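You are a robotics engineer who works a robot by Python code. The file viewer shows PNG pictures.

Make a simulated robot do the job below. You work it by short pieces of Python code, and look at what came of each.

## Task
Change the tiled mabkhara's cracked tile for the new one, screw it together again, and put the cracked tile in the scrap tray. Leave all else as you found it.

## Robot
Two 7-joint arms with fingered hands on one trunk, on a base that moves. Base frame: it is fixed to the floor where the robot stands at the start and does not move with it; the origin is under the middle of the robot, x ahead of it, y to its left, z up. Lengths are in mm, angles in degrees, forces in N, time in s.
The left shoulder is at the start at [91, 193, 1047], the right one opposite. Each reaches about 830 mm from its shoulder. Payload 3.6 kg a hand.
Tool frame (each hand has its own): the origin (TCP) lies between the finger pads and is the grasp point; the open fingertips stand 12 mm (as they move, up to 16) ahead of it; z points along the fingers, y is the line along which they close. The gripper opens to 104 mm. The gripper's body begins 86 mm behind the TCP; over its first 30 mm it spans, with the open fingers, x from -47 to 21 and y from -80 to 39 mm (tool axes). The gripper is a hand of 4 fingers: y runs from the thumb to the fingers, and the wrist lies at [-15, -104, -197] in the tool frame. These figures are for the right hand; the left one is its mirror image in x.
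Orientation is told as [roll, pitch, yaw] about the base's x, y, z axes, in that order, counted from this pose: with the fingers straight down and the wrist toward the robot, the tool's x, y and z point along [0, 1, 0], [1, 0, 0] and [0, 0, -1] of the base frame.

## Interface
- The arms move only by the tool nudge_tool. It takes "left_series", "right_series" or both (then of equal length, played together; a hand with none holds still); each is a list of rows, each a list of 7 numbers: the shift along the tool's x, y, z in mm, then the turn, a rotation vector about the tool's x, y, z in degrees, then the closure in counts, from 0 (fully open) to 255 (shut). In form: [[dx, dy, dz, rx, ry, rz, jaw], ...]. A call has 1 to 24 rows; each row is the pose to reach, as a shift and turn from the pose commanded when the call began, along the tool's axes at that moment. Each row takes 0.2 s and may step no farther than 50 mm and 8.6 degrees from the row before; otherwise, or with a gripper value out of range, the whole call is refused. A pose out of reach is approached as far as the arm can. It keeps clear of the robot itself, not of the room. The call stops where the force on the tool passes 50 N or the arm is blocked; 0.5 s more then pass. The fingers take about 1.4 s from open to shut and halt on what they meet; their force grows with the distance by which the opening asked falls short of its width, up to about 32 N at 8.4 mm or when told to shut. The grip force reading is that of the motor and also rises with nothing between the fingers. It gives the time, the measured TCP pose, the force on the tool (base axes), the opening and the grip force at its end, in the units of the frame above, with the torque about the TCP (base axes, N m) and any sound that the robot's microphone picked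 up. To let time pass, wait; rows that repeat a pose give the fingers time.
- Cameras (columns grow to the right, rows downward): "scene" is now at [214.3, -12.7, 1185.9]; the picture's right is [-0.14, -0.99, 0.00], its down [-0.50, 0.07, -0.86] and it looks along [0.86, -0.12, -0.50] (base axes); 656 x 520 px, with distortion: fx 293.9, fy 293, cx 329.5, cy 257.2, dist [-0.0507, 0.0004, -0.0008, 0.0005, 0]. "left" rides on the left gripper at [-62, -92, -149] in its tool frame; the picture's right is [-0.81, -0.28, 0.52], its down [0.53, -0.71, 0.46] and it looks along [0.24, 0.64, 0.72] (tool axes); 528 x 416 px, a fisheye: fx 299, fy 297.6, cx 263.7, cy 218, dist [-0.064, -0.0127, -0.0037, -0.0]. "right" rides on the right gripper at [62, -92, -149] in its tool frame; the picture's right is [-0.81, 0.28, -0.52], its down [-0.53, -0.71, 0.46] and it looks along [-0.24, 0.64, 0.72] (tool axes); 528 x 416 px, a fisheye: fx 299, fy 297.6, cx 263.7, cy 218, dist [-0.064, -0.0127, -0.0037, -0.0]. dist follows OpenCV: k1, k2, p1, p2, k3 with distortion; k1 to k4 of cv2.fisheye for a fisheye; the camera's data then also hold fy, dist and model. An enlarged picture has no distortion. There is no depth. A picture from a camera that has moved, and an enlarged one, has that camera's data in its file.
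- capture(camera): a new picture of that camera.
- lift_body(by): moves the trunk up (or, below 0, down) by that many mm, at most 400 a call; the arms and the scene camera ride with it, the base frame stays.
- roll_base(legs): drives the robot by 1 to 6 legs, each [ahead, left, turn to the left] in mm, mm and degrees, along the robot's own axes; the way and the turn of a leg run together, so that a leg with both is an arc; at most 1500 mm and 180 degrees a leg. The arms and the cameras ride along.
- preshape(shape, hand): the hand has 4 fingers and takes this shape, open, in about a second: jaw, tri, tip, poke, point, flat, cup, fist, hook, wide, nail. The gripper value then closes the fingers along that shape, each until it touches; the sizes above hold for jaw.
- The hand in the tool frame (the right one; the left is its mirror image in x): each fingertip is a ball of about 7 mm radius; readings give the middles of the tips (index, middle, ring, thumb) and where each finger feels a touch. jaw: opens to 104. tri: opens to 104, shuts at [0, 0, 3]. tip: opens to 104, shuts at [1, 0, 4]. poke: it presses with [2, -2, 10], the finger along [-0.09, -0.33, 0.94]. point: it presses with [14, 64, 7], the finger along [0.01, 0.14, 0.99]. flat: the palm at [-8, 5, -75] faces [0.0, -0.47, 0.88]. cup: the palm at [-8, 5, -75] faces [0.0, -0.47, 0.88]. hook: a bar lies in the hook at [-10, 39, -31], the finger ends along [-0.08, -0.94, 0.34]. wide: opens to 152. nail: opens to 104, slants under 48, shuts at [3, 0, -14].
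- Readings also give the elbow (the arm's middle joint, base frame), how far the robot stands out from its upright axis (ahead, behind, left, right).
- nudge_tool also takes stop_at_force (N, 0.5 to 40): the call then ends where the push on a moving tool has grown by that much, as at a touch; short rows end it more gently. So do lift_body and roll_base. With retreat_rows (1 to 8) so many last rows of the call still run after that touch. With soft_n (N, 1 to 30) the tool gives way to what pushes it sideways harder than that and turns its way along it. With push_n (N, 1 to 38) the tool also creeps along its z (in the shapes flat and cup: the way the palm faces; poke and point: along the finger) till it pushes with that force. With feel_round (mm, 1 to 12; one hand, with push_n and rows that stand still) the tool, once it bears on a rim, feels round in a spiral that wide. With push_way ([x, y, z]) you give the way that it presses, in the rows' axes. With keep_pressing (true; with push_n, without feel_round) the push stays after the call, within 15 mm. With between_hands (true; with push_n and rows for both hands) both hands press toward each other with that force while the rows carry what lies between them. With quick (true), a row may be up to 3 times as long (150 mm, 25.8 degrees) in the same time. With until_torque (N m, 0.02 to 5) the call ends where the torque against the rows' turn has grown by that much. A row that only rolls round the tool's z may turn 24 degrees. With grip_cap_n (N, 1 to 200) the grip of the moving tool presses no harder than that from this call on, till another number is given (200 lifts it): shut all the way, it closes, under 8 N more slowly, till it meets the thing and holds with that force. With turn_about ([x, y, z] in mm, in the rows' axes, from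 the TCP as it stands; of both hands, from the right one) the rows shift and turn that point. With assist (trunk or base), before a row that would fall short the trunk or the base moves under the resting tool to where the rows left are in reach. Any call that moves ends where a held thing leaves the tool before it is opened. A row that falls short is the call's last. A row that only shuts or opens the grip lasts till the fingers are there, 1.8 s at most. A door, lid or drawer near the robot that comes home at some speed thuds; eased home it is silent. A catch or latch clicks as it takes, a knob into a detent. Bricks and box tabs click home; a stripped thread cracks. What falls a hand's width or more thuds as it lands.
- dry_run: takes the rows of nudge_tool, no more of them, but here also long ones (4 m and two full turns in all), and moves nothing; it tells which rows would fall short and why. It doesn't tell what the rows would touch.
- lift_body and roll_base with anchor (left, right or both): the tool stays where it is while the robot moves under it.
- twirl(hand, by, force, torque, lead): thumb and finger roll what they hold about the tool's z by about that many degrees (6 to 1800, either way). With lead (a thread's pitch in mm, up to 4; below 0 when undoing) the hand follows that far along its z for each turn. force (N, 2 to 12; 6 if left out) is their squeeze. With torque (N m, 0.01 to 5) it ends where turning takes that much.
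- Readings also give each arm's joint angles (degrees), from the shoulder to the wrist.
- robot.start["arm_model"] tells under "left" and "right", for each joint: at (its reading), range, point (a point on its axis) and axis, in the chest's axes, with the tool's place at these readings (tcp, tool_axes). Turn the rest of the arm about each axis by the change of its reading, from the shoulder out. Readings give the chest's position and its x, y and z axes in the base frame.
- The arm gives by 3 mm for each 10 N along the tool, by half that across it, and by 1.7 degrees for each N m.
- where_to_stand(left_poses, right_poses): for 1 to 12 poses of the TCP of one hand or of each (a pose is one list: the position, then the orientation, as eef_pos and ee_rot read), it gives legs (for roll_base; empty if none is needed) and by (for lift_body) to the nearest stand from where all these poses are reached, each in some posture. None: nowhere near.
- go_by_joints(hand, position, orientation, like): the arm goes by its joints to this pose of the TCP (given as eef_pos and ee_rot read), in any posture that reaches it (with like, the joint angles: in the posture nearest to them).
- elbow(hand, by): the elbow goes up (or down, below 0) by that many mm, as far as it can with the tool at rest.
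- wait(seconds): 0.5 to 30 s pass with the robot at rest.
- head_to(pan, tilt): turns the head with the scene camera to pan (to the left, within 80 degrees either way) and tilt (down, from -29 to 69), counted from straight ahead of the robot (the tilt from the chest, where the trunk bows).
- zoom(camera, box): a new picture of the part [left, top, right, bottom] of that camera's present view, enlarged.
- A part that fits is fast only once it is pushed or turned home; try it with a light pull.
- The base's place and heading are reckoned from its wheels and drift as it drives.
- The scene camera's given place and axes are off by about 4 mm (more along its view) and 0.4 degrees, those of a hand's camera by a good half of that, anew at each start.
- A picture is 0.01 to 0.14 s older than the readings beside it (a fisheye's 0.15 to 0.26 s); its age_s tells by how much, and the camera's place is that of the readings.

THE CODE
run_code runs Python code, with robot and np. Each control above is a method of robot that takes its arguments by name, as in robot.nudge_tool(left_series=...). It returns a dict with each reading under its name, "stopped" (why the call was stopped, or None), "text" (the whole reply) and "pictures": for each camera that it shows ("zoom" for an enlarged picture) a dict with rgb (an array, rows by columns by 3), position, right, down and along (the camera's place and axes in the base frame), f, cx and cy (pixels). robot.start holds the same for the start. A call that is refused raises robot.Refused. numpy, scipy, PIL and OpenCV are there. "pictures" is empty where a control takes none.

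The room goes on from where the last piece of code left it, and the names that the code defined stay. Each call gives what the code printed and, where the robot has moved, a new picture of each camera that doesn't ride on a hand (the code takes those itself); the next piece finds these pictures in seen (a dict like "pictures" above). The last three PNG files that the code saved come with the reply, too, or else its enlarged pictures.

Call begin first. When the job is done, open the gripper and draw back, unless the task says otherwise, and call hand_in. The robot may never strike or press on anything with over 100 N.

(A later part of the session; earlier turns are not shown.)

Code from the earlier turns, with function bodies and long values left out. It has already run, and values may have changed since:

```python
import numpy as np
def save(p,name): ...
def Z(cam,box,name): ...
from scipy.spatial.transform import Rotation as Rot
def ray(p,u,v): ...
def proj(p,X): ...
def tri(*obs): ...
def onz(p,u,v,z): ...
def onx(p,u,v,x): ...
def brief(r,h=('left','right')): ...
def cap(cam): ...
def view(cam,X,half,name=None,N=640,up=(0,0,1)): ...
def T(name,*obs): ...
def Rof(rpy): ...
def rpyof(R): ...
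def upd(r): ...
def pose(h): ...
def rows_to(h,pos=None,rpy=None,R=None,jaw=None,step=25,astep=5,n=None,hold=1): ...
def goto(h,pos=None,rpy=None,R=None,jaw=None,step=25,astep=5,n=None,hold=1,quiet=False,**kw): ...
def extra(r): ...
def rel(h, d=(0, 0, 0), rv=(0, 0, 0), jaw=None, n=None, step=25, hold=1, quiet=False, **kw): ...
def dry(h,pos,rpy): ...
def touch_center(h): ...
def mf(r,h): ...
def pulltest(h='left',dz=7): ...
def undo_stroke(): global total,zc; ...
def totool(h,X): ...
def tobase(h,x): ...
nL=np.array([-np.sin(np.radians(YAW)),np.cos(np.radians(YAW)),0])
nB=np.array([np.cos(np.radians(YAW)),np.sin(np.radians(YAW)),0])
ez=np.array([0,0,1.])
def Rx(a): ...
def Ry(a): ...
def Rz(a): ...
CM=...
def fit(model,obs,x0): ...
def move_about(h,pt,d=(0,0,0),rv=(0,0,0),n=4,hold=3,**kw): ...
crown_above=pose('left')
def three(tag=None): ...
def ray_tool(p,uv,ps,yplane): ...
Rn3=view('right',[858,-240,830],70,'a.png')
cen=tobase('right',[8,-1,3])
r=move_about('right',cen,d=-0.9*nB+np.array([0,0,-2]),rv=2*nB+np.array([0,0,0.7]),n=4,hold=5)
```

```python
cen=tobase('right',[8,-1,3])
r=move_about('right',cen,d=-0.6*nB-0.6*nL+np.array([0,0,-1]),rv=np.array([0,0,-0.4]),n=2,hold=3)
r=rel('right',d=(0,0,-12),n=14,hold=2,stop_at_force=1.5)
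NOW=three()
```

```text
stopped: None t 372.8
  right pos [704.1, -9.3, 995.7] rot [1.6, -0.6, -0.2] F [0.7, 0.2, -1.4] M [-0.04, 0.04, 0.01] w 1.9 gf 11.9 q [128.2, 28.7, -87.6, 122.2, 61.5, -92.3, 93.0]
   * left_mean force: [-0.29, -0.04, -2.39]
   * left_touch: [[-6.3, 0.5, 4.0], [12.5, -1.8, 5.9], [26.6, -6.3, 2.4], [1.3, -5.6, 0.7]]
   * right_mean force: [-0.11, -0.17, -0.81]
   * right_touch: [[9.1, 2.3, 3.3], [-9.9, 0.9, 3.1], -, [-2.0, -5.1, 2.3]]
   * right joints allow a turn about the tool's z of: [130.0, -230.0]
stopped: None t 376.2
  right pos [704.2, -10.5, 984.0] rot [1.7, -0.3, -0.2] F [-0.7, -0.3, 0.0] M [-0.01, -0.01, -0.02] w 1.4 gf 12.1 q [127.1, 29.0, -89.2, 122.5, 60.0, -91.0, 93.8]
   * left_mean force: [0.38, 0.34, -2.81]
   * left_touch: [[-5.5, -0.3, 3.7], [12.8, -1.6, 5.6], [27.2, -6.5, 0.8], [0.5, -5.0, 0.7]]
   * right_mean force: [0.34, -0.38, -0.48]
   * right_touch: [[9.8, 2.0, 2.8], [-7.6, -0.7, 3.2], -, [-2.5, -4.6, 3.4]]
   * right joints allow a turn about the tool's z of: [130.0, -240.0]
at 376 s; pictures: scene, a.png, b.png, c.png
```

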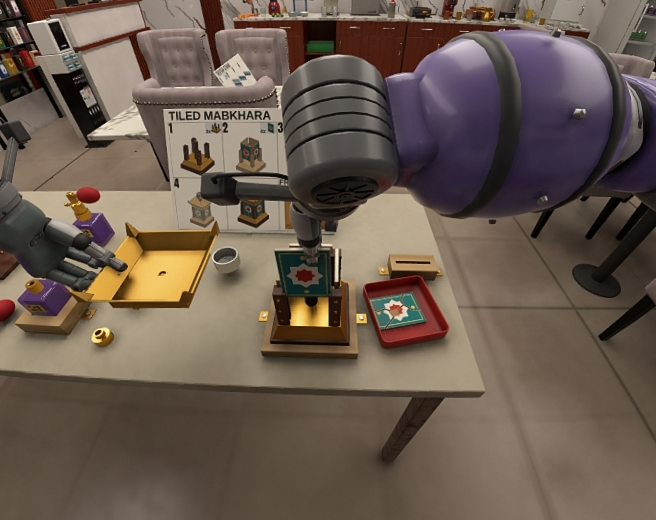

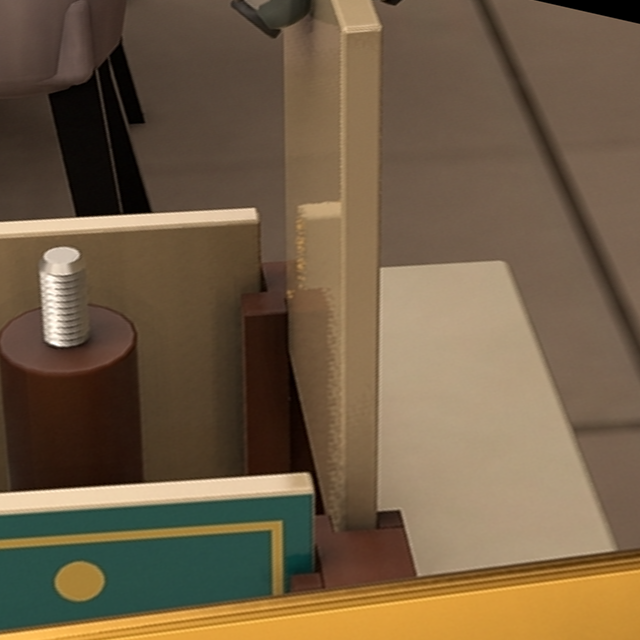

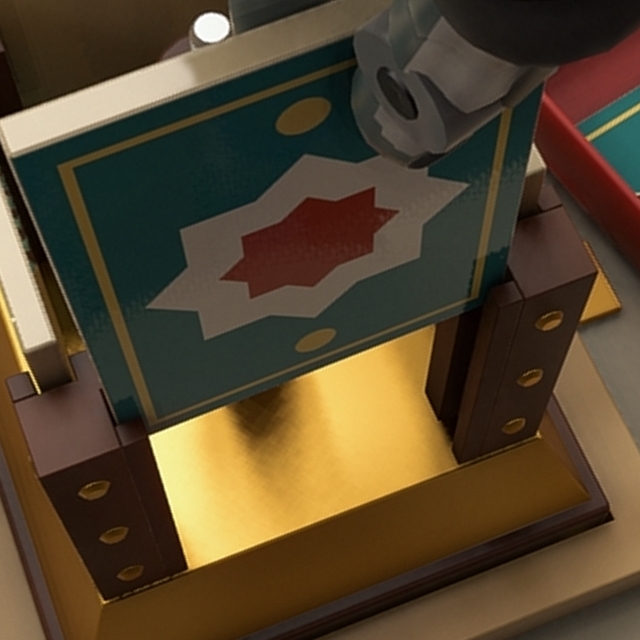

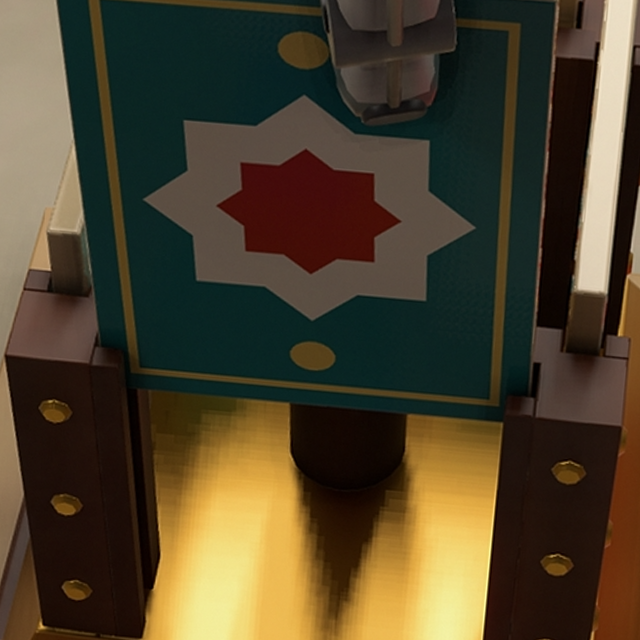

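```python
r=rel('right',d=(0,-0.5,-30),n=12,hold=3,stop_at_force=3)
if not r['stopped']:
    r=rel('right',d=(0,0,-30),n=12,hold=3,stop_at_force=3)
if not r['stopped']:
    r=rel('right',d=(0,0,-20),n=16,hold=2,stop_at_force=2.5)
La=view('left',[715,-2,915],50,'a.png')
Ra=view('right',[705,-2,890],65,'b.png')
```

```text
stopped: None t 379.4
  right pos [704.4, -10.6, 953.5] rot [1.7, -0.3, -0.2] F [-0.2, -0.7, -1.6] M [-0.03, 0.0, 0.0] w 0.4 gf 12.1 q [123.7, 29.0, -91.6, 122.8, 55.3, -89.7, 95.0]
   * left_mean force: [-0.04, -0.3, -2.56]
   * left_touch: [[-5.8, -0.8, 3.7], [11.7, -1.6, 5.4], [27.2, -6.5, 1.4], [-0.1, -5.5, 0.7]]
   * right_mean force: [-0.14, 0.02, -0.98]
   * right_touch: [[9.9, 1.8, 2.5], [-7.9, -0.4, 3.1], -, [-0.7, -4.7, 2.5]]
   * right joints allow a turn about the tool's z of: [120.0, -240.0]
stopped: stopped in row 12 (right hand): the force on the tool changed by as much as was asked; the commanded pose now lies on the row's line, as far along as the tool got t 382.3
  right pos [703.7, -12.2, 927.4] rot [1.7, -0.3, -0.1] F [-0.4, -1.8, -2.6] M [0.03, -0.02, 0.01] w 0.0 gf 11.9 q [121.5, 29.0, -94.6, 123.0, 51.5, -88.0, 96.7]
   * left_touch: [[-5.8, 0.0, 4.7], [12.0, -1.4, 6.0], [26.7, -5.7, 1.4], [1.2, -5.0, 0.7]]
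   * right_touch: [[9.2, 2.1, 4.0], [-8.2, -0.1, 2.8], -, [-1.2, -4.6, 3.2]]
   * right joints allow a turn about the tool's z of: [90.0, -240.0]
   * stopped in row 12 (right hand): the force on the tool changed by as much as was asked; the commanded pose now lies on the row's line, as far along as the tool got
at 382 s; pictures: scene, a.png, b.png
```

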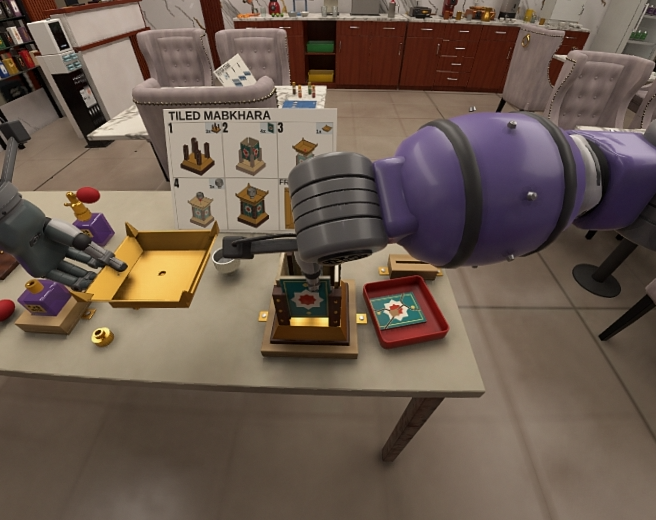

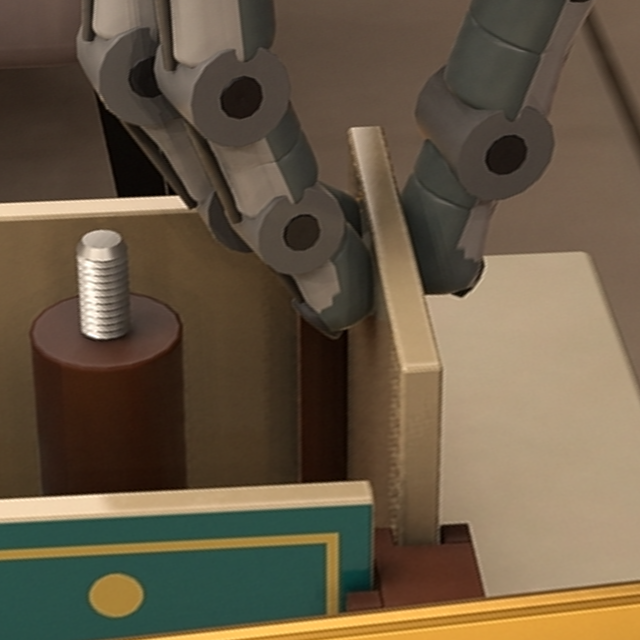

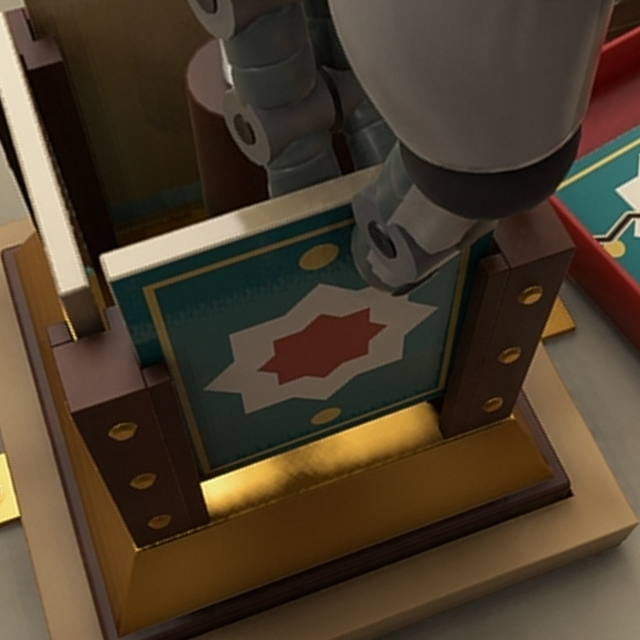

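```python
r=rel('right',d=(0,-1.2,-1),n=2,hold=3)
r=rel('right',d=(0,0,-24),n=18,hold=2,stop_at_force=3)
r=upd(robot.wait(seconds=0.6)); brief(r,('right',)); extra(r)
La=view('left',[715,-2,915],50,'a.png')
Ra=view('right',[705,-2,890],65,'b.png')
```

```text
stopped: None t 383.4
  right pos [703.8, -11.6, 928.0] rot [1.8, -0.3, -0.1] F [0.5, 0.9, -0.2] M [0.01, -0.04, -0.02] w 0.0 gf 11.6 q [121.4, 29.2, -94.6, 123.2, 51.4, -87.9, 96.6]
   * left_mean force: [0.14, -0.13, -2.45]
   * left_touch: [[-6.1, 0.5, 4.9], [12.2, -2.6, 5.8], [27.4, -6.1, 1.2], [1.0, -5.6, 0.3]]
   * right_mean force: [0.08, 0.43, -0.76]
   * right_touch: [[8.9, 1.4, 3.7], [-8.7, -0.1, 2.5], -, [-0.9, -5.4, 3.7]]
   * right joints allow a turn about the tool's z of: [90.0, -240.0]
stopped: stopped in row 15 (right hand): the force on the tool changed by as much as was asked; the commanded pose now lies on the row's line, as far along as the tool got t 386.9
  right pos [704.0, -12.3, 909.1] rot [1.8, -0.3, -0.1] F [-0.5, -1.0, -0.6] M [0.03, 0.0, 0.01] w 0.0 gf 11.9 q [119.3, 29.1, -95.8, 122.8, 48.6, -87.2, 97.2]
   * left_touch: [[-5.7, -0.4, 3.6], [12.3, -2.1, 6.0], [27.4, -5.9, 1.5], [1.3, -4.6, 1.1]]
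   * right_touch: [[9.6, 1.7, 2.6], [-8.5, -0.2, 3.2], -, [-0.7, -4.5, 4.3]]
   * right joints allow a turn about the tool's z of: [90.0, -240.0]
   * stopped in row 15 (right hand): the force on the tool changed by as much as was asked; the commanded pose now lies on the row's line, as far along as the tool got
stopped: None t 387.5
  right pos [704.0, -12.3, 909.1] rot [1.8, -0.3, -0.1] F [-0.2, -0.4, -0.4] M [0.01, 0.03, 0.0] w 0.0 gf 12.0 q [119.3, 29.0, -95.8, 122.8, 48.6, -87.2, 97.2]
   * left_mean force: [-0.16, 0.07, -2.32]
   * left_touch: [[-6.0, 0.0, 3.2], [12.2, -2.0, 5.8], [26.2, -5.7, 1.2], [0.6, -4.9, 0.9]]
   * right_mean force: [-0.63, -0.32, -0.41]
   * right_touch: [[9.7, 2.4, 2.9], [-7.1, 0.2, 3.3], -, [-1.8, -5.1, 3.8]]
at 388 s; pictures: scene, a.png, b.png
```

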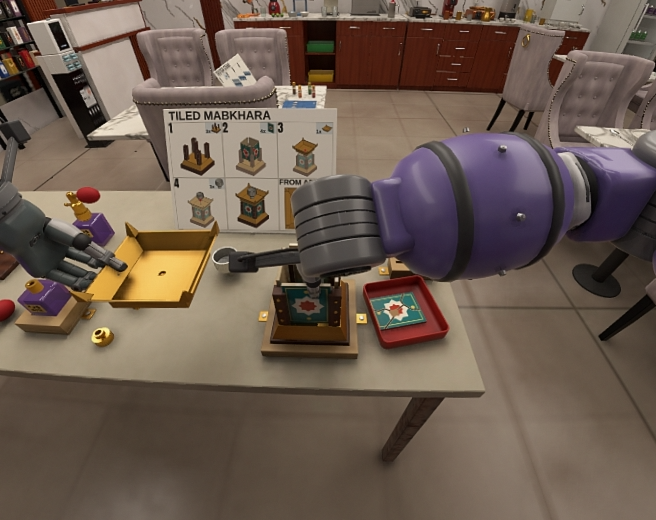

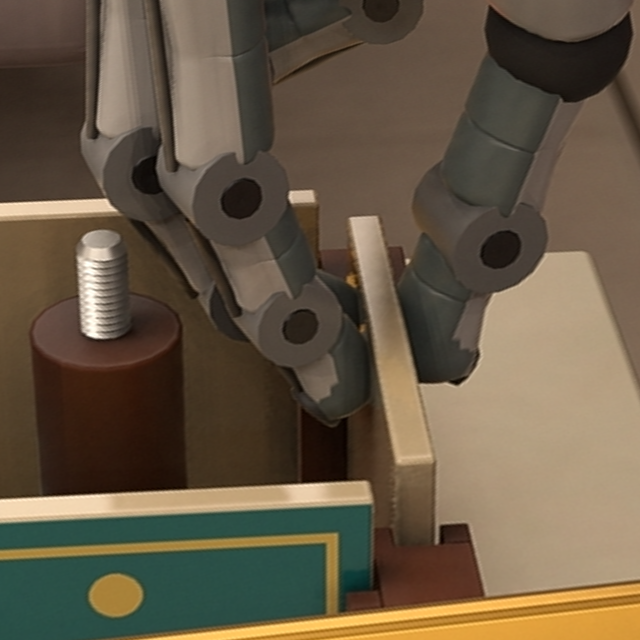

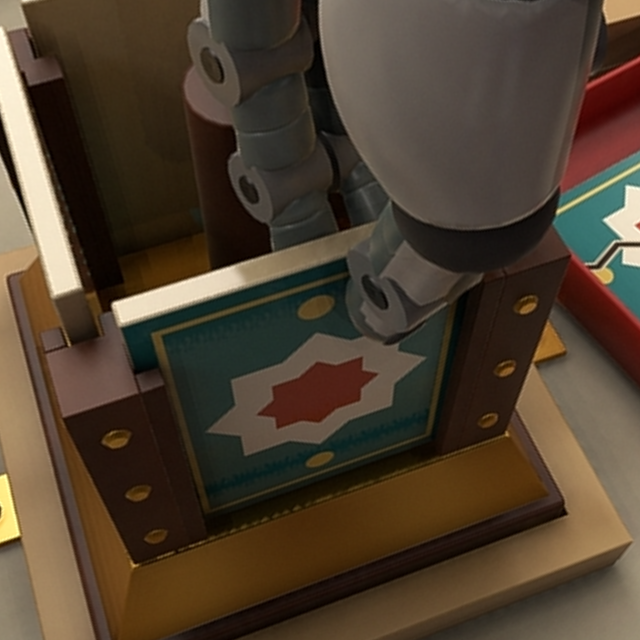

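```python
r=rel('right',jaw=228,n=1,hold=3)
r=rel('right',d=(-1,0,30),n=8,hold=1,stop_at_force=3)
r=rel('right',d=(0,0,60),n=4,hold=0,quiet=True)
r=goto('right',[680,-170,1040],[0,0,0],step=20,hold=3,jaw=200)
Sa=view('scene',[735,-5,880],85,'c.png')
La=view('left',[735,-5,900],70,'a.png')
Ra=view('right',[735,-5,880],85,'b.png')
```

```text
stopped: None t 389.3
  right pos [704.1, -12.2, 909.4] rot [1.7, -0.2, -0.1] F [0.2, -0.1, -0.3] M [0.02, 0.01, 0.03] w 11.3 gf 0.1 q [119.4, 29.0, -95.8, 122.8, 48.6, -87.2, 97.1]
   * left_mean force: [-0.24, 0.11, -2.37]
   * left_touch: [[-5.8, 0.0, 3.8], [11.5, -2.3, 5.3], [27.2, -5.5, 0.7], [0.9, -5.4, 1.5]]
   * right_mean force: [-0.33, -0.01, -0.2]
   * right joints allow a turn about the tool's z of: [90.0, -240.0]
stopped: None t 391.3
  right pos [702.6, -12.1, 940.5] rot [1.8, -0.3, -0.1] F [-0.2, 0.4, 0.1] M [-0.01, 0.01, -0.01] w 11.3 gf 0.0 q [121.9, 29.4, -92.5, 123.4, 53.0, -89.3, 95.6]
   * left_touch: [[-5.9, -0.3, 3.7], [12.1, -1.4, 6.0], [26.1, -5.5, 1.7], [0.6, -5.4, 1.3]]
   * right joints allow a turn about the tool's z of: [90.0, -240.0]
stopped: None t 395.1
  right pos [680.1, -171.5, 1038.0] rot [-0.1, -0.2, 0.1] F [0.5, 0.7, -0.3] M [0.01, 0.03, 0.0] w 22.2 gf 0.0 q [130.1, 60.9, -80.5, 134.3, 70.7, -88.8, 72.3]
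   * left_mean force: [-0.09, -0.02, -2.6]
   * left_touch: [[-5.7, 0.3, 4.1], [11.5, -2.2, 5.6], [27.1, -6.1, 1.9], [0.8, -5.0, 1.2]]
   * right_mean force: [0.11, 0.01, -0.01]
   * right joints allow a turn about the tool's z of: [130.0, -230.0]
at 395 s; pictures: scene, c.png, a.png, b.png
```

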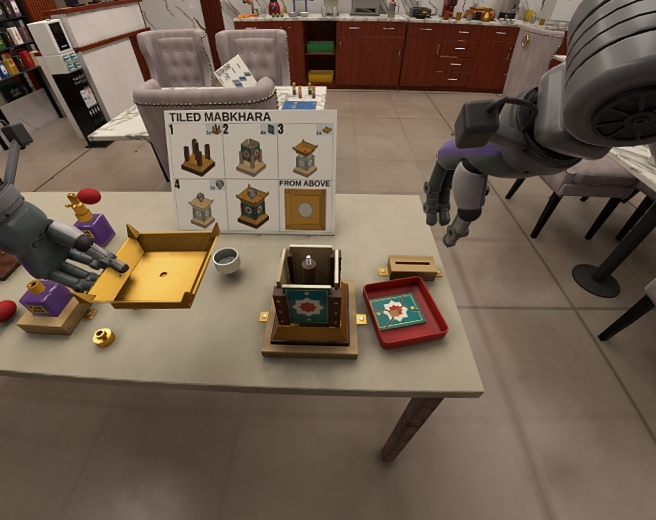

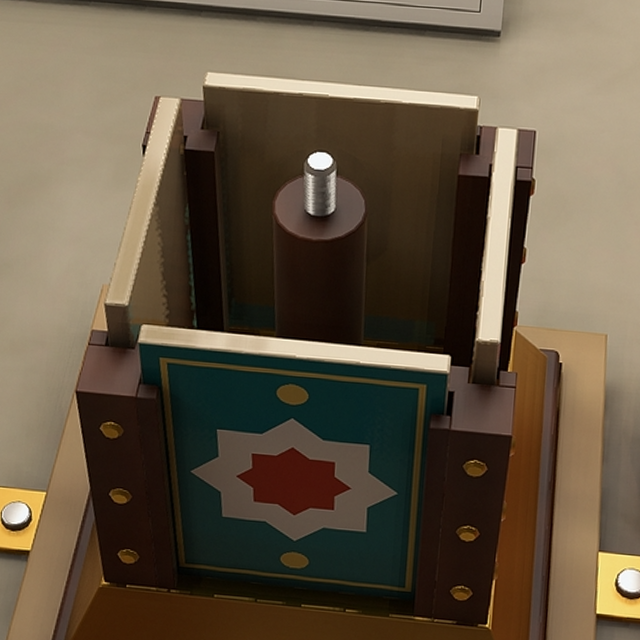

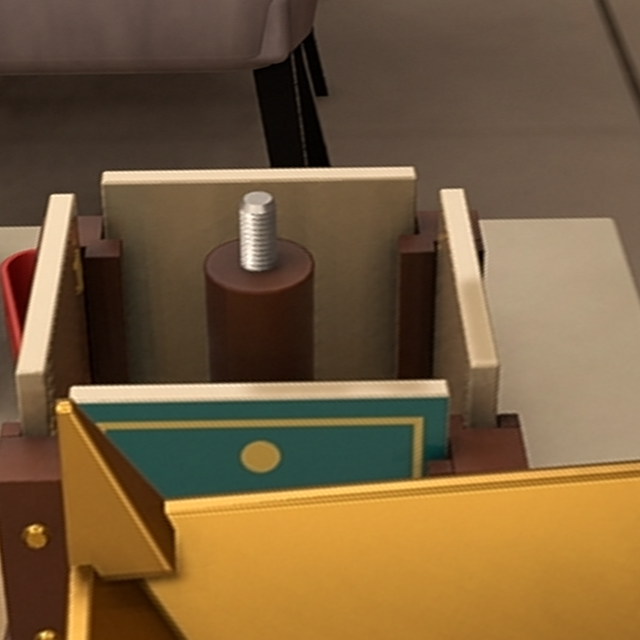

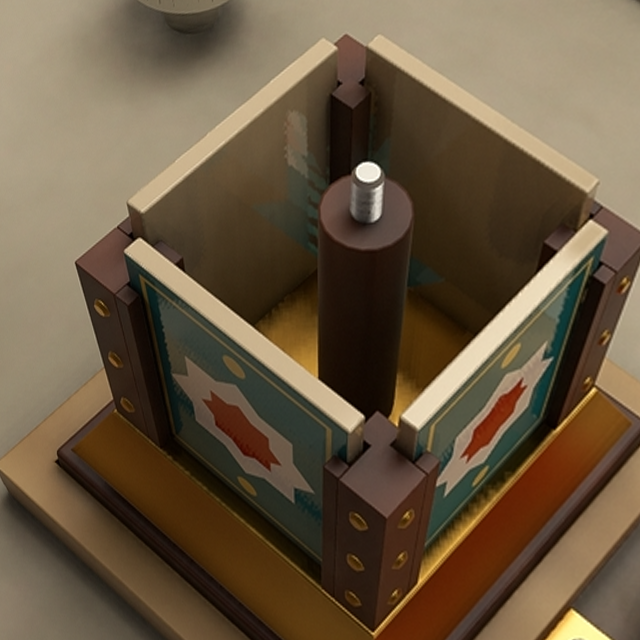

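```python
Rstud,Sstud,Lstud=Ra,Sa,La
T('stud',(Ra,367,171),(La,257,198)); T('stud',(Ra,367,171),(La,257,198),(Sa,320,160))
r=rel('left',d=(0,0,40),n=5,hold=0,quiet=True)
r=goto('left',crown_above[0]+[0,0,12],R=crown_above[1],step=12,hold=1,quiet=True)
r=goto('left',crown_above[0],R=crown_above[1],step=4,hold=4)
Sa=view('scene',[750,10,950],100,'c.png')
La=view('left',[750,5,960],100,'a.png')
Ra=view('right',[750,0,950],100,'b.png')
```

```text
stud [749.   -7.6 930.5] [1.3, 1.3]
stud [748.5  -6.5 929.4] [2.6, 1.0, 2.8]
stopped: None t 402.3
  left pos [756.3, 54.8, 974.7] rot [-9.4, 54.3, 74.3] F [-0.3, -0.7, -2.7] M [0.13, -0.01, 0.0] w 0.0 gf 30.0 q [109.2, 40.8, -69.0, 98.7, 91.5, -88.0, 137.7]
   * left_mean force: [0.21, -0.09, -2.19]
   * left_touch: [[-6.4, 0.2, 4.3], [10.4, -1.5, 6.9], [27.3, -6.4, 1.0], [1.0, -5.1, 1.0]]
   * right_mean force: [0.26, 0.07, -0.02]
   * left joints allow a turn about the tool's z of: [90.0, -80.0]
at 402 s; pictures: scene, c.png, a.png, b.png
```

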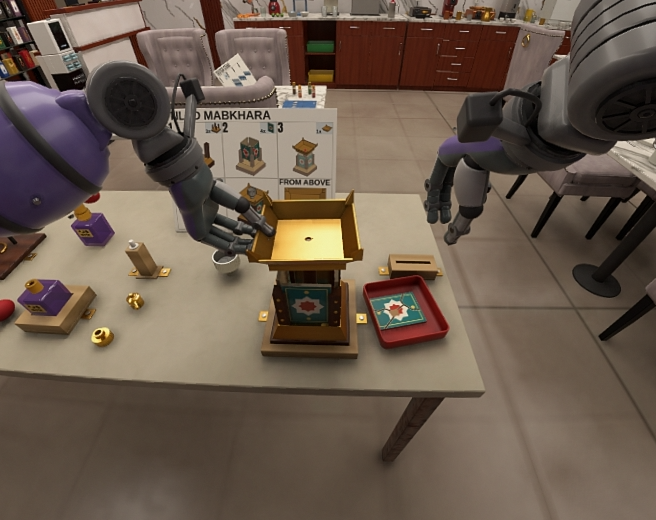

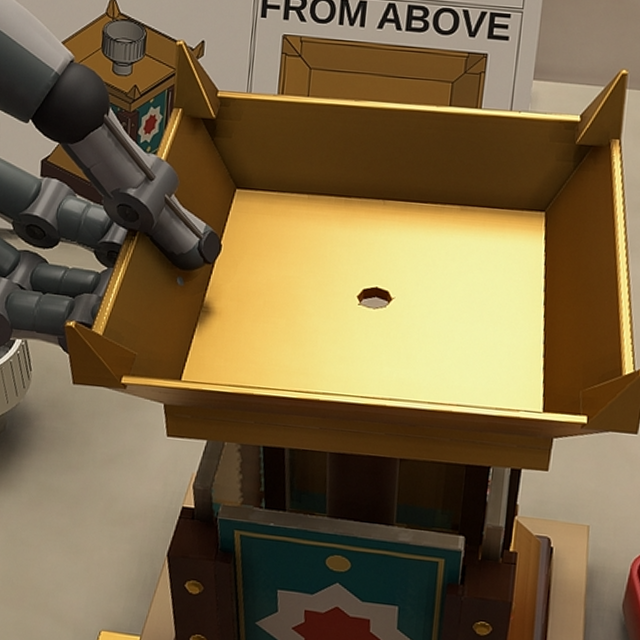

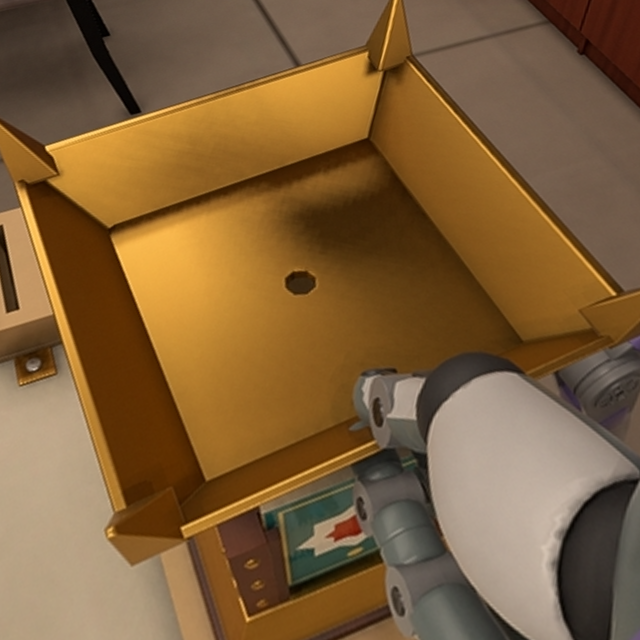

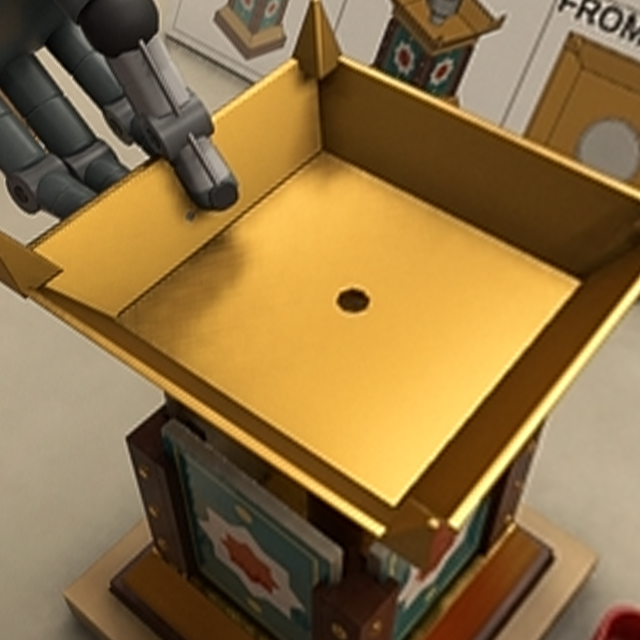

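```python
xc=fit(CM,[(La,{'hole':(301,283),'fBL':(205,480),'fBR':(110,229),'fFR':(370,140),'fFL':(524,342),'hBL':(110,532)})],[748,-4,960,0,0,-6])
xr=fit(CM,[(Ra,{'hole':(352,300),'fBL':(324,152),'fBR':(581,283),'fFR':(393,506),'fFL':(119,317),'hFR':(435,524)})],[748,-4,960,0,0,-6])
xs=fit(CM,[(Sa,{'hole':(375,298),'fBL':(236,189),'fBR':(546,212),'hBL':(181,42),'hFL':(69,324),'hBR':(625,72)})],[748,-4,960,0,0,-6])
Rc_=Rot.from_euler('xyz',(xc[3:]+xr[3:])/2,degrees=True).as_matrix()
rv=np.degrees(Rot.from_matrix(Rz(-6.6)@Rc_.T).as_rotvec()); print(rv)
tgt=np.array([746.5,-8.5,941])
r=move_about('left',xc[:3],d=tgt-xc[:3],rv=rv,n=10,hold=4,stop_at_force=3)
Sa=view('scene',[750,10,935],100,'c.png')
La=view('left',[750,0,940],90,'a.png')
Ra=view('right',[750,0,930],95,'b.png')
```

```text
fit [ 7.488e+02 -9.000e+00  9.626e+02  7.000e-01  1.100e+00 -3.400e+00] rms 1.2
fit [ 7.539e+02 -9.900e+00  9.618e+02 -2.000e-01  2.300e+00 -3.900e+00] rms 1.4
fit [ 7.419e+02 -7.300e+00  9.675e+02  2.000e-01  2.400e+00 -3.800e+00] rms 1.2
[-0.41525214 -1.68721142 -2.95040333]
stopped: None t 405.3
  left pos [756.3, 55.9, 951.8] rot [-12.0, 54.1, 69.6] F [-0.9, 0.0, -2.5] M [0.13, -0.04, 0.03] w 0.0 gf 30.0 q [106.4, 41.3, -69.5, 99.0, 89.2, -85.3, 133.8]
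   * left_mean force: [0.34, 0.23, -2.05]
   * left_touch: [[-5.8, 0.1, 4.1], [9.6, -2.8, 6.7], [26.9, -6.1, 1.6], [0.6, -4.8, 0.9]]
   * right_mean force: [0.05, 0.12, 0.13]
   * left joints allow a turn about the tool's z of: [90.0, -90.0]
at 405 s; pictures: scene, c.png, a.png, b.png
```

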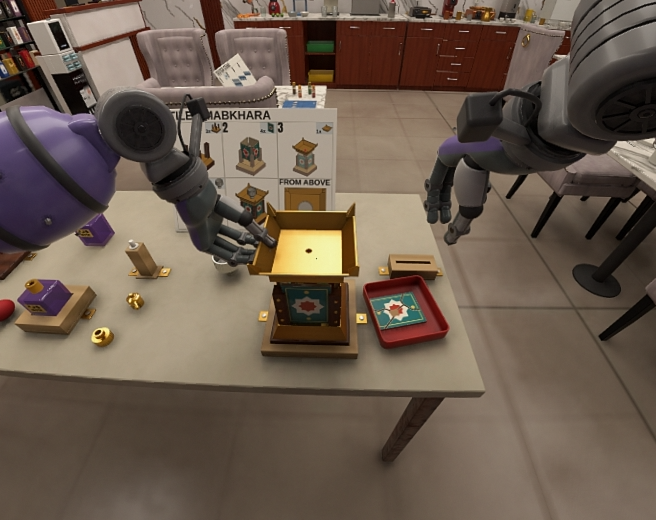

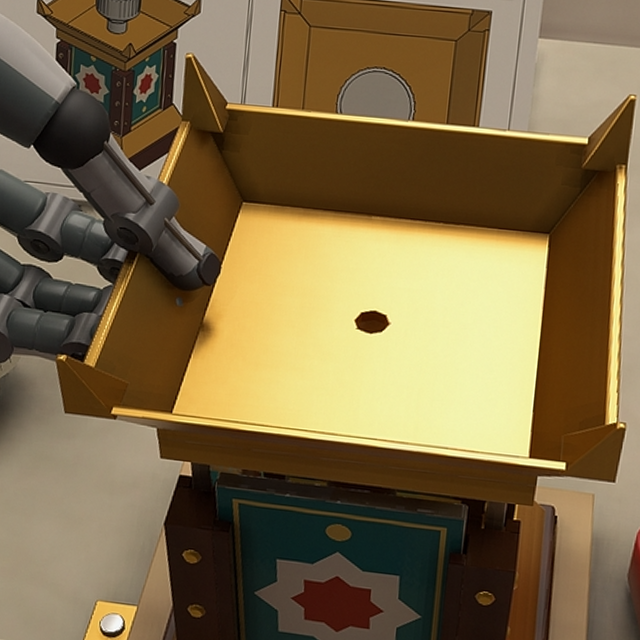

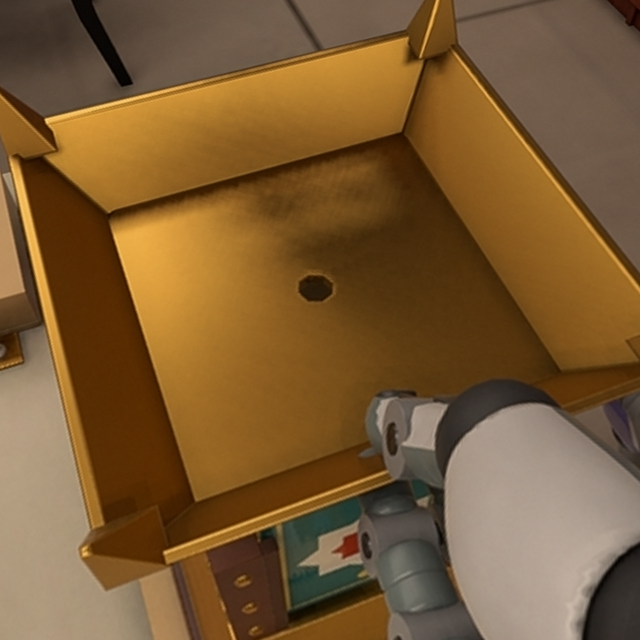

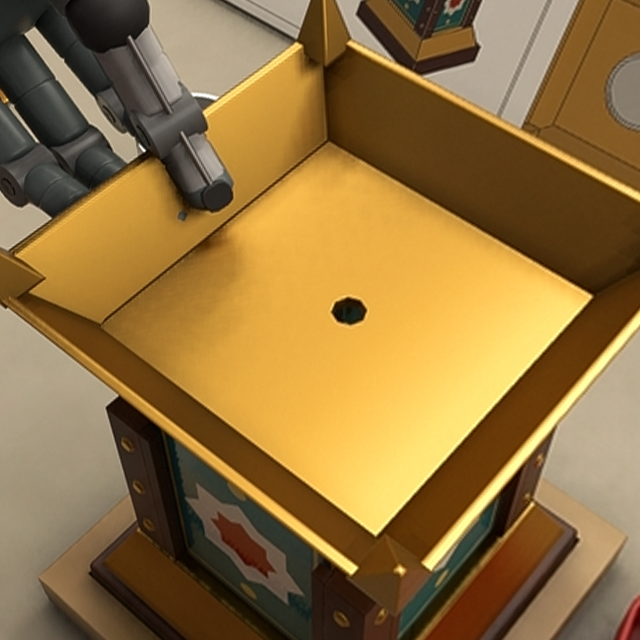

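```python
s=T('stud',(Rstud,367,171),(Sstud,320,160)); h=T('hole',(Ra,349,311),(Sa,372,322))
r0=T('rivet',(Rstud,101,308),(Sstud,111,430)); r1=T('rivet',(Ra,127,445),(Sa,191,556))
print('hole-stud',h-s,'rivet shift',r1-r0)
xc=fit(CM,[(La,{'hole':(316,288),'fBL':(195,501),'fBR':(108,214),'fFR':(404,132),'fFL':(561,372),'hBL':(85,552)})],[748,-4,960,0,0,-6])
```

```text
stud [756.4  -4.3 919.6] [1.1, 1.1]
hole [757.3  -5.8 928.9] [1.0, 1.0]
rivet [707.9  49.8 867.9] [1.0, 1.0]
rivet [707.8  49.8 868.1] [0.8, 0.8]
hole-stud [ 0.9 -1.5  9.3] rivet shift [-0.1  0.   0.2]
fit [ 7.459e+02 -9.400e+00  9.420e+02  1.000e-01 -2.000e-01 -5.900e+00] rms 1.5
at 405 s; pictures: none, as the robot has not moved
```

```python
r=rel('left',d=(-0.9,1.5,-2),rv=(0,0,-0.4),n=2,hold=3)
r=rel('left',d=(0,0,-8),n=8,hold=3,stop_at_force=1.5)
Sa=view('scene',[750,10,935],100,'c.png')
La=view('left',[748,-7,930],35,'a.png')
Ra=view('right',[750,0,930],95,'b.png')
```

```text
stopped: None t 406.4
  left pos [756.3, 58.4, 951.6] rot [-12.1, 54.4, 69.1] F [-0.3, -0.1, -3.3] M [0.18, -0.02, -0.02] w 0.0 gf 29.8 q [106.1, 41.6, -69.3, 98.8, 89.5, -85.1, 132.8]
   * left_mean force: [-0.25, 0.36, -2.41]
   * left_touch: [[-6.2, 0.5, 3.9], [10.3, -1.6, 6.8], [27.9, -5.6, 0.8], [1.8, -5.5, 0.9]]
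   * right_mean force: [0.18, 0.36, 0.03]
   * left joints allow a turn about the tool's z of: [90.0, -90.0]
stopped: None t 408.9
  left pos [754.9, 56.8, 941.6] rot [-12.1, 54.4, 69.1] F [0.1, -0.5, -2.4] M [0.16, -0.01, 0.0] w 0.0 gf 29.4 q [105.1, 41.6, -69.6, 99.0, 88.6, -84.3, 132.7]
   * left_mean force: [0.23, 0.0, -2.42]
   * left_touch: [[-6.3, -0.4, 4.1], [9.9, -1.8, 7.2], [27.2, -5.4, 2.8], [1.2, -5.1, 1.5]]
   * right_mean force: [0.11, -0.05, -0.05]
   * left joints allow a turn about the tool's z of: [80.0, -90.0]
at 409 s; pictures: scene, c.png, a.png, b.png
```

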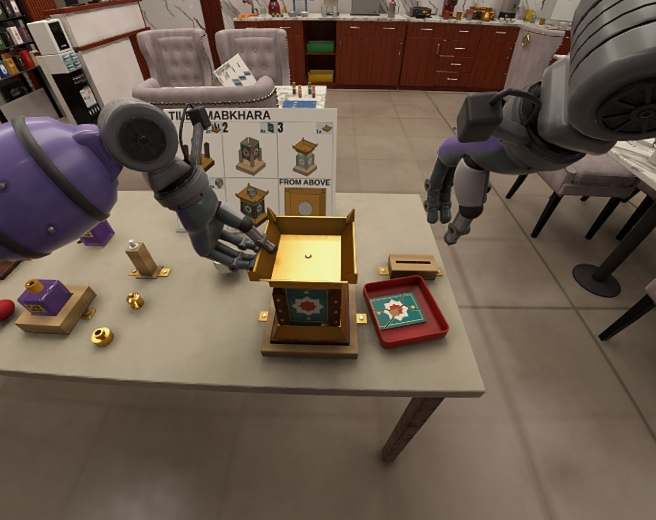

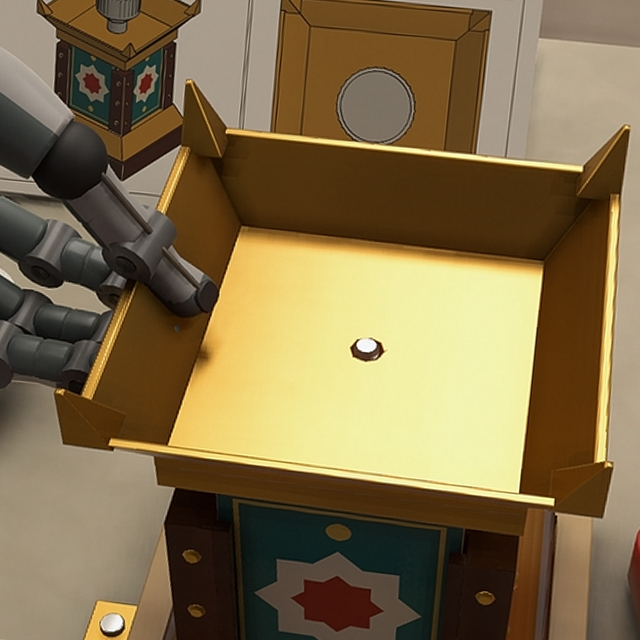

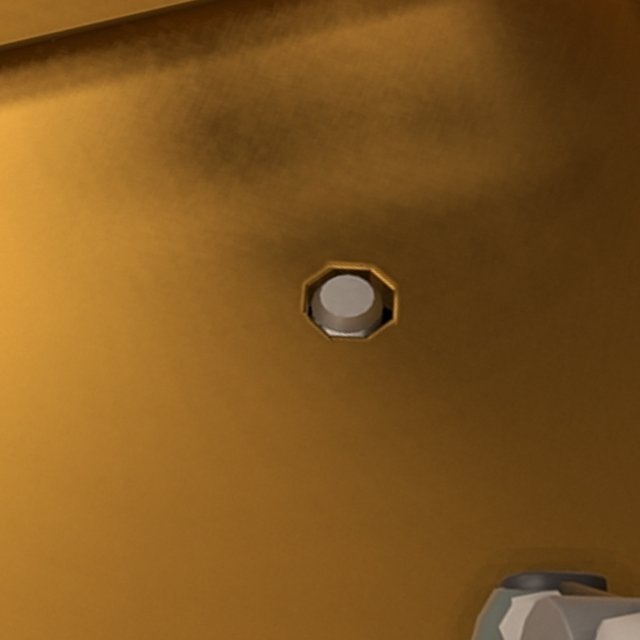

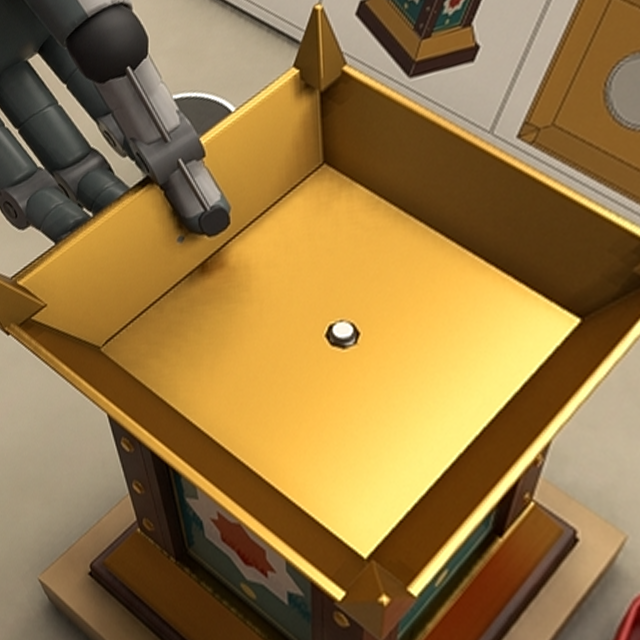

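```python
r=rel('left',d=(0,0,-17),n=16,hold=2,stop_at_force=3)
r=upd(robot.wait(seconds=0.6)); brief(r,('left',)); extra(r)
Sa=view('scene',[750,10,935],100,'c.png')
La=view('left',[750,0,925],90,'a.png')
Ra=view('right',[750,0,915],95,'b.png')
```

```text
stopped: stopped in row 15 (left hand): the force on the tool changed by as much as was asked; the commanded pose now lies on the row's line, as far along as the tool got t 412.5
  left pos [756.0, 57.4, 928.5] rot [-12.2, 54.5, 69.1] F [-0.9, -0.4, -0.9] M [0.11, -0.07, 0.02] w 0.0 gf 29.7 q [103.6, 41.8, -69.9, 98.9, 87.6, -83.0, 132.2]
   * left_touch: [[-6.5, 0.9, 3.8], [10.4, -2.1, 5.0], [27.2, -6.9, 0.9], [1.5, -5.0, 0.9]]
   * left joints allow a turn about the tool's z of: [80.0, -90.0]
   * stopped in row 15 (left hand): the force on the tool changed by as much as was asked; the commanded pose now lies on the row's line, as far along as the tool got
stopped: None t 413.1
  left pos [754.2, 57.8, 929.7] rot [-12.3, 54.5, 69.0] F [0.3, -0.9, 0.1] M [0.09, -0.01, 0.0] w 0.0 gf 30.4 q [103.6, 41.9, -69.9, 99.2, 87.5, -83.0, 132.3]
   * left_mean force: [0.59, -0.07, -1.2]
   * left_touch: [[-5.8, -0.1, 4.6], [11.0, -3.2, 5.1], [27.0, -6.5, 0.4], [1.1, -5.2, 0.9]]
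   * right_mean force: [0.26, -0.31, -0.02]
at 413 s; pictures: scene, c.png, a.png, b.png
```

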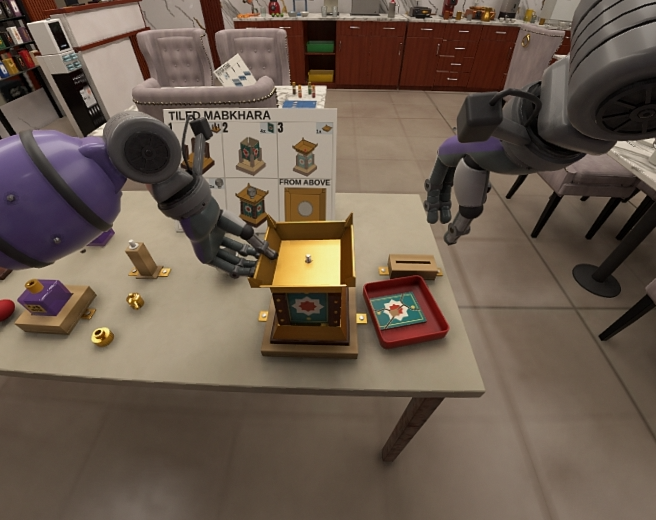

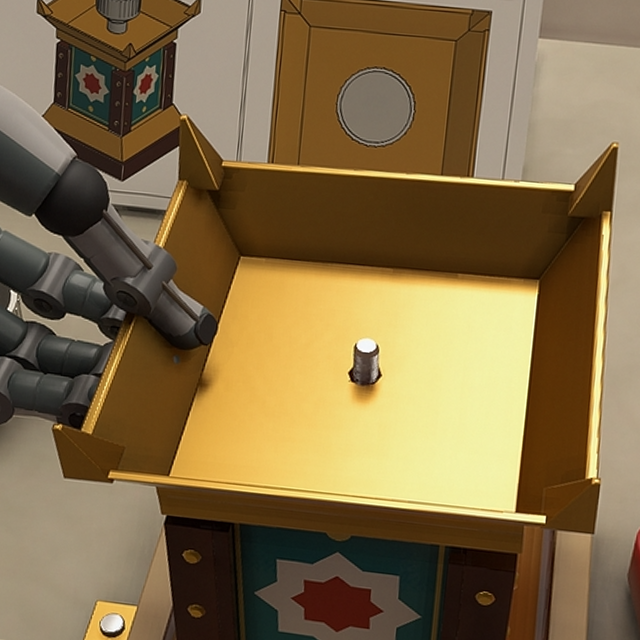

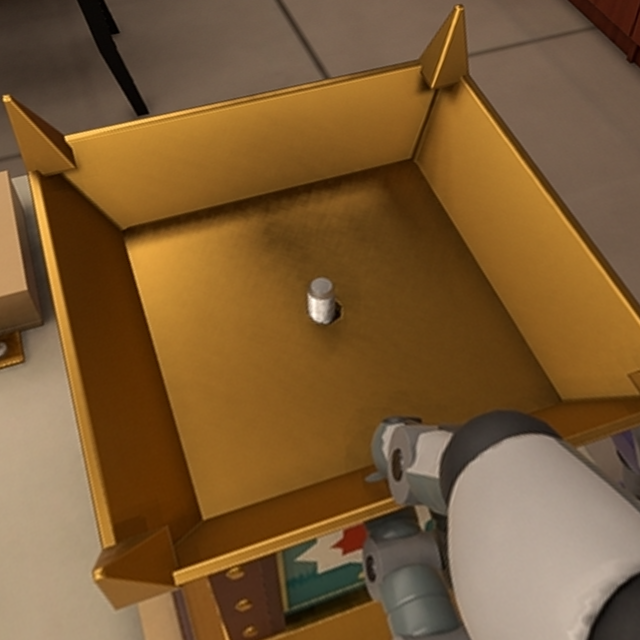

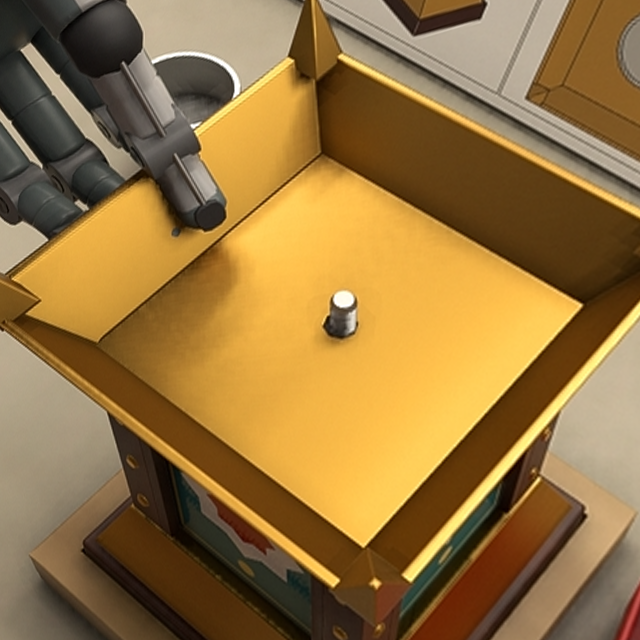

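```python
r=rel('left',n=1,hold=3,grip_cap_n=6,quiet=True)
r=rel('left',jaw=225,n=1,hold=2)
r=rel('left',jaw=198,n=1,hold=2)
wd=np.sin(np.radians(45))*nL+np.cos(np.radians(45))*ez
r=rel('left',d=40*wd,n=10,hold=1,stop_at_force=2)
r=rel('left',d=(0,30,50),n=4,hold=3,quiet=True)
Sa=view('scene',[750,-5,925],110,'c.png')
La=view('left',[750,0,925],100,'a.png')
Ra=view('right',[750,0,915],100,'b.png')
```

```text
stopped: None t 415.8
  left pos [753.8, 57.9, 929.8] rot [-12.2, 54.7, 69.0] F [0.1, 0.9, -0.9] M [0.02, 0.01, -0.01] w 11.0 gf 0.1 q [103.5, 42.0, -69.9, 99.2, 87.6, -82.9, 132.2]
   * left_mean force: [-0.15, 0.17, 0.25]
   * right_mean force: [0.08, 0.17, 0.11]
   * left joints allow a turn about the tool's z of: [80.0, -90.0]
stopped: None t 417.0
  left pos [753.9, 57.9, 929.9] rot [-12.2, 54.7, 69.0] F [0.0, -0.1, -0.8] M [0.01, 0.0, 0.03] w 20.6 gf 0.0 q [103.5, 42.0, -69.9, 99.2, 87.6, -82.9, 132.2]
   * left_mean force: [0.09, 0.16, 0.0]
   * right_mean force: [0.12, -0.19, 0.2]
   * left joints allow a turn about the tool's z of: [80.0, -90.0]
stopped: None t 419.5
  left pos [757.6, 85.8, 958.3] rot [-12.0, 54.1, 69.2] F [-0.3, 0.5, 0.6] M [-0.04, 0.01, -0.01] w 20.6 gf 0.1 q [105.8, 44.8, -67.6, 98.5, 90.7, -86.6, 129.5]
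   * left joints allow a turn about the tool's z of: [90.0, -90.0]
at 421 s; pictures: scene, c.png, a.png, b.png
```

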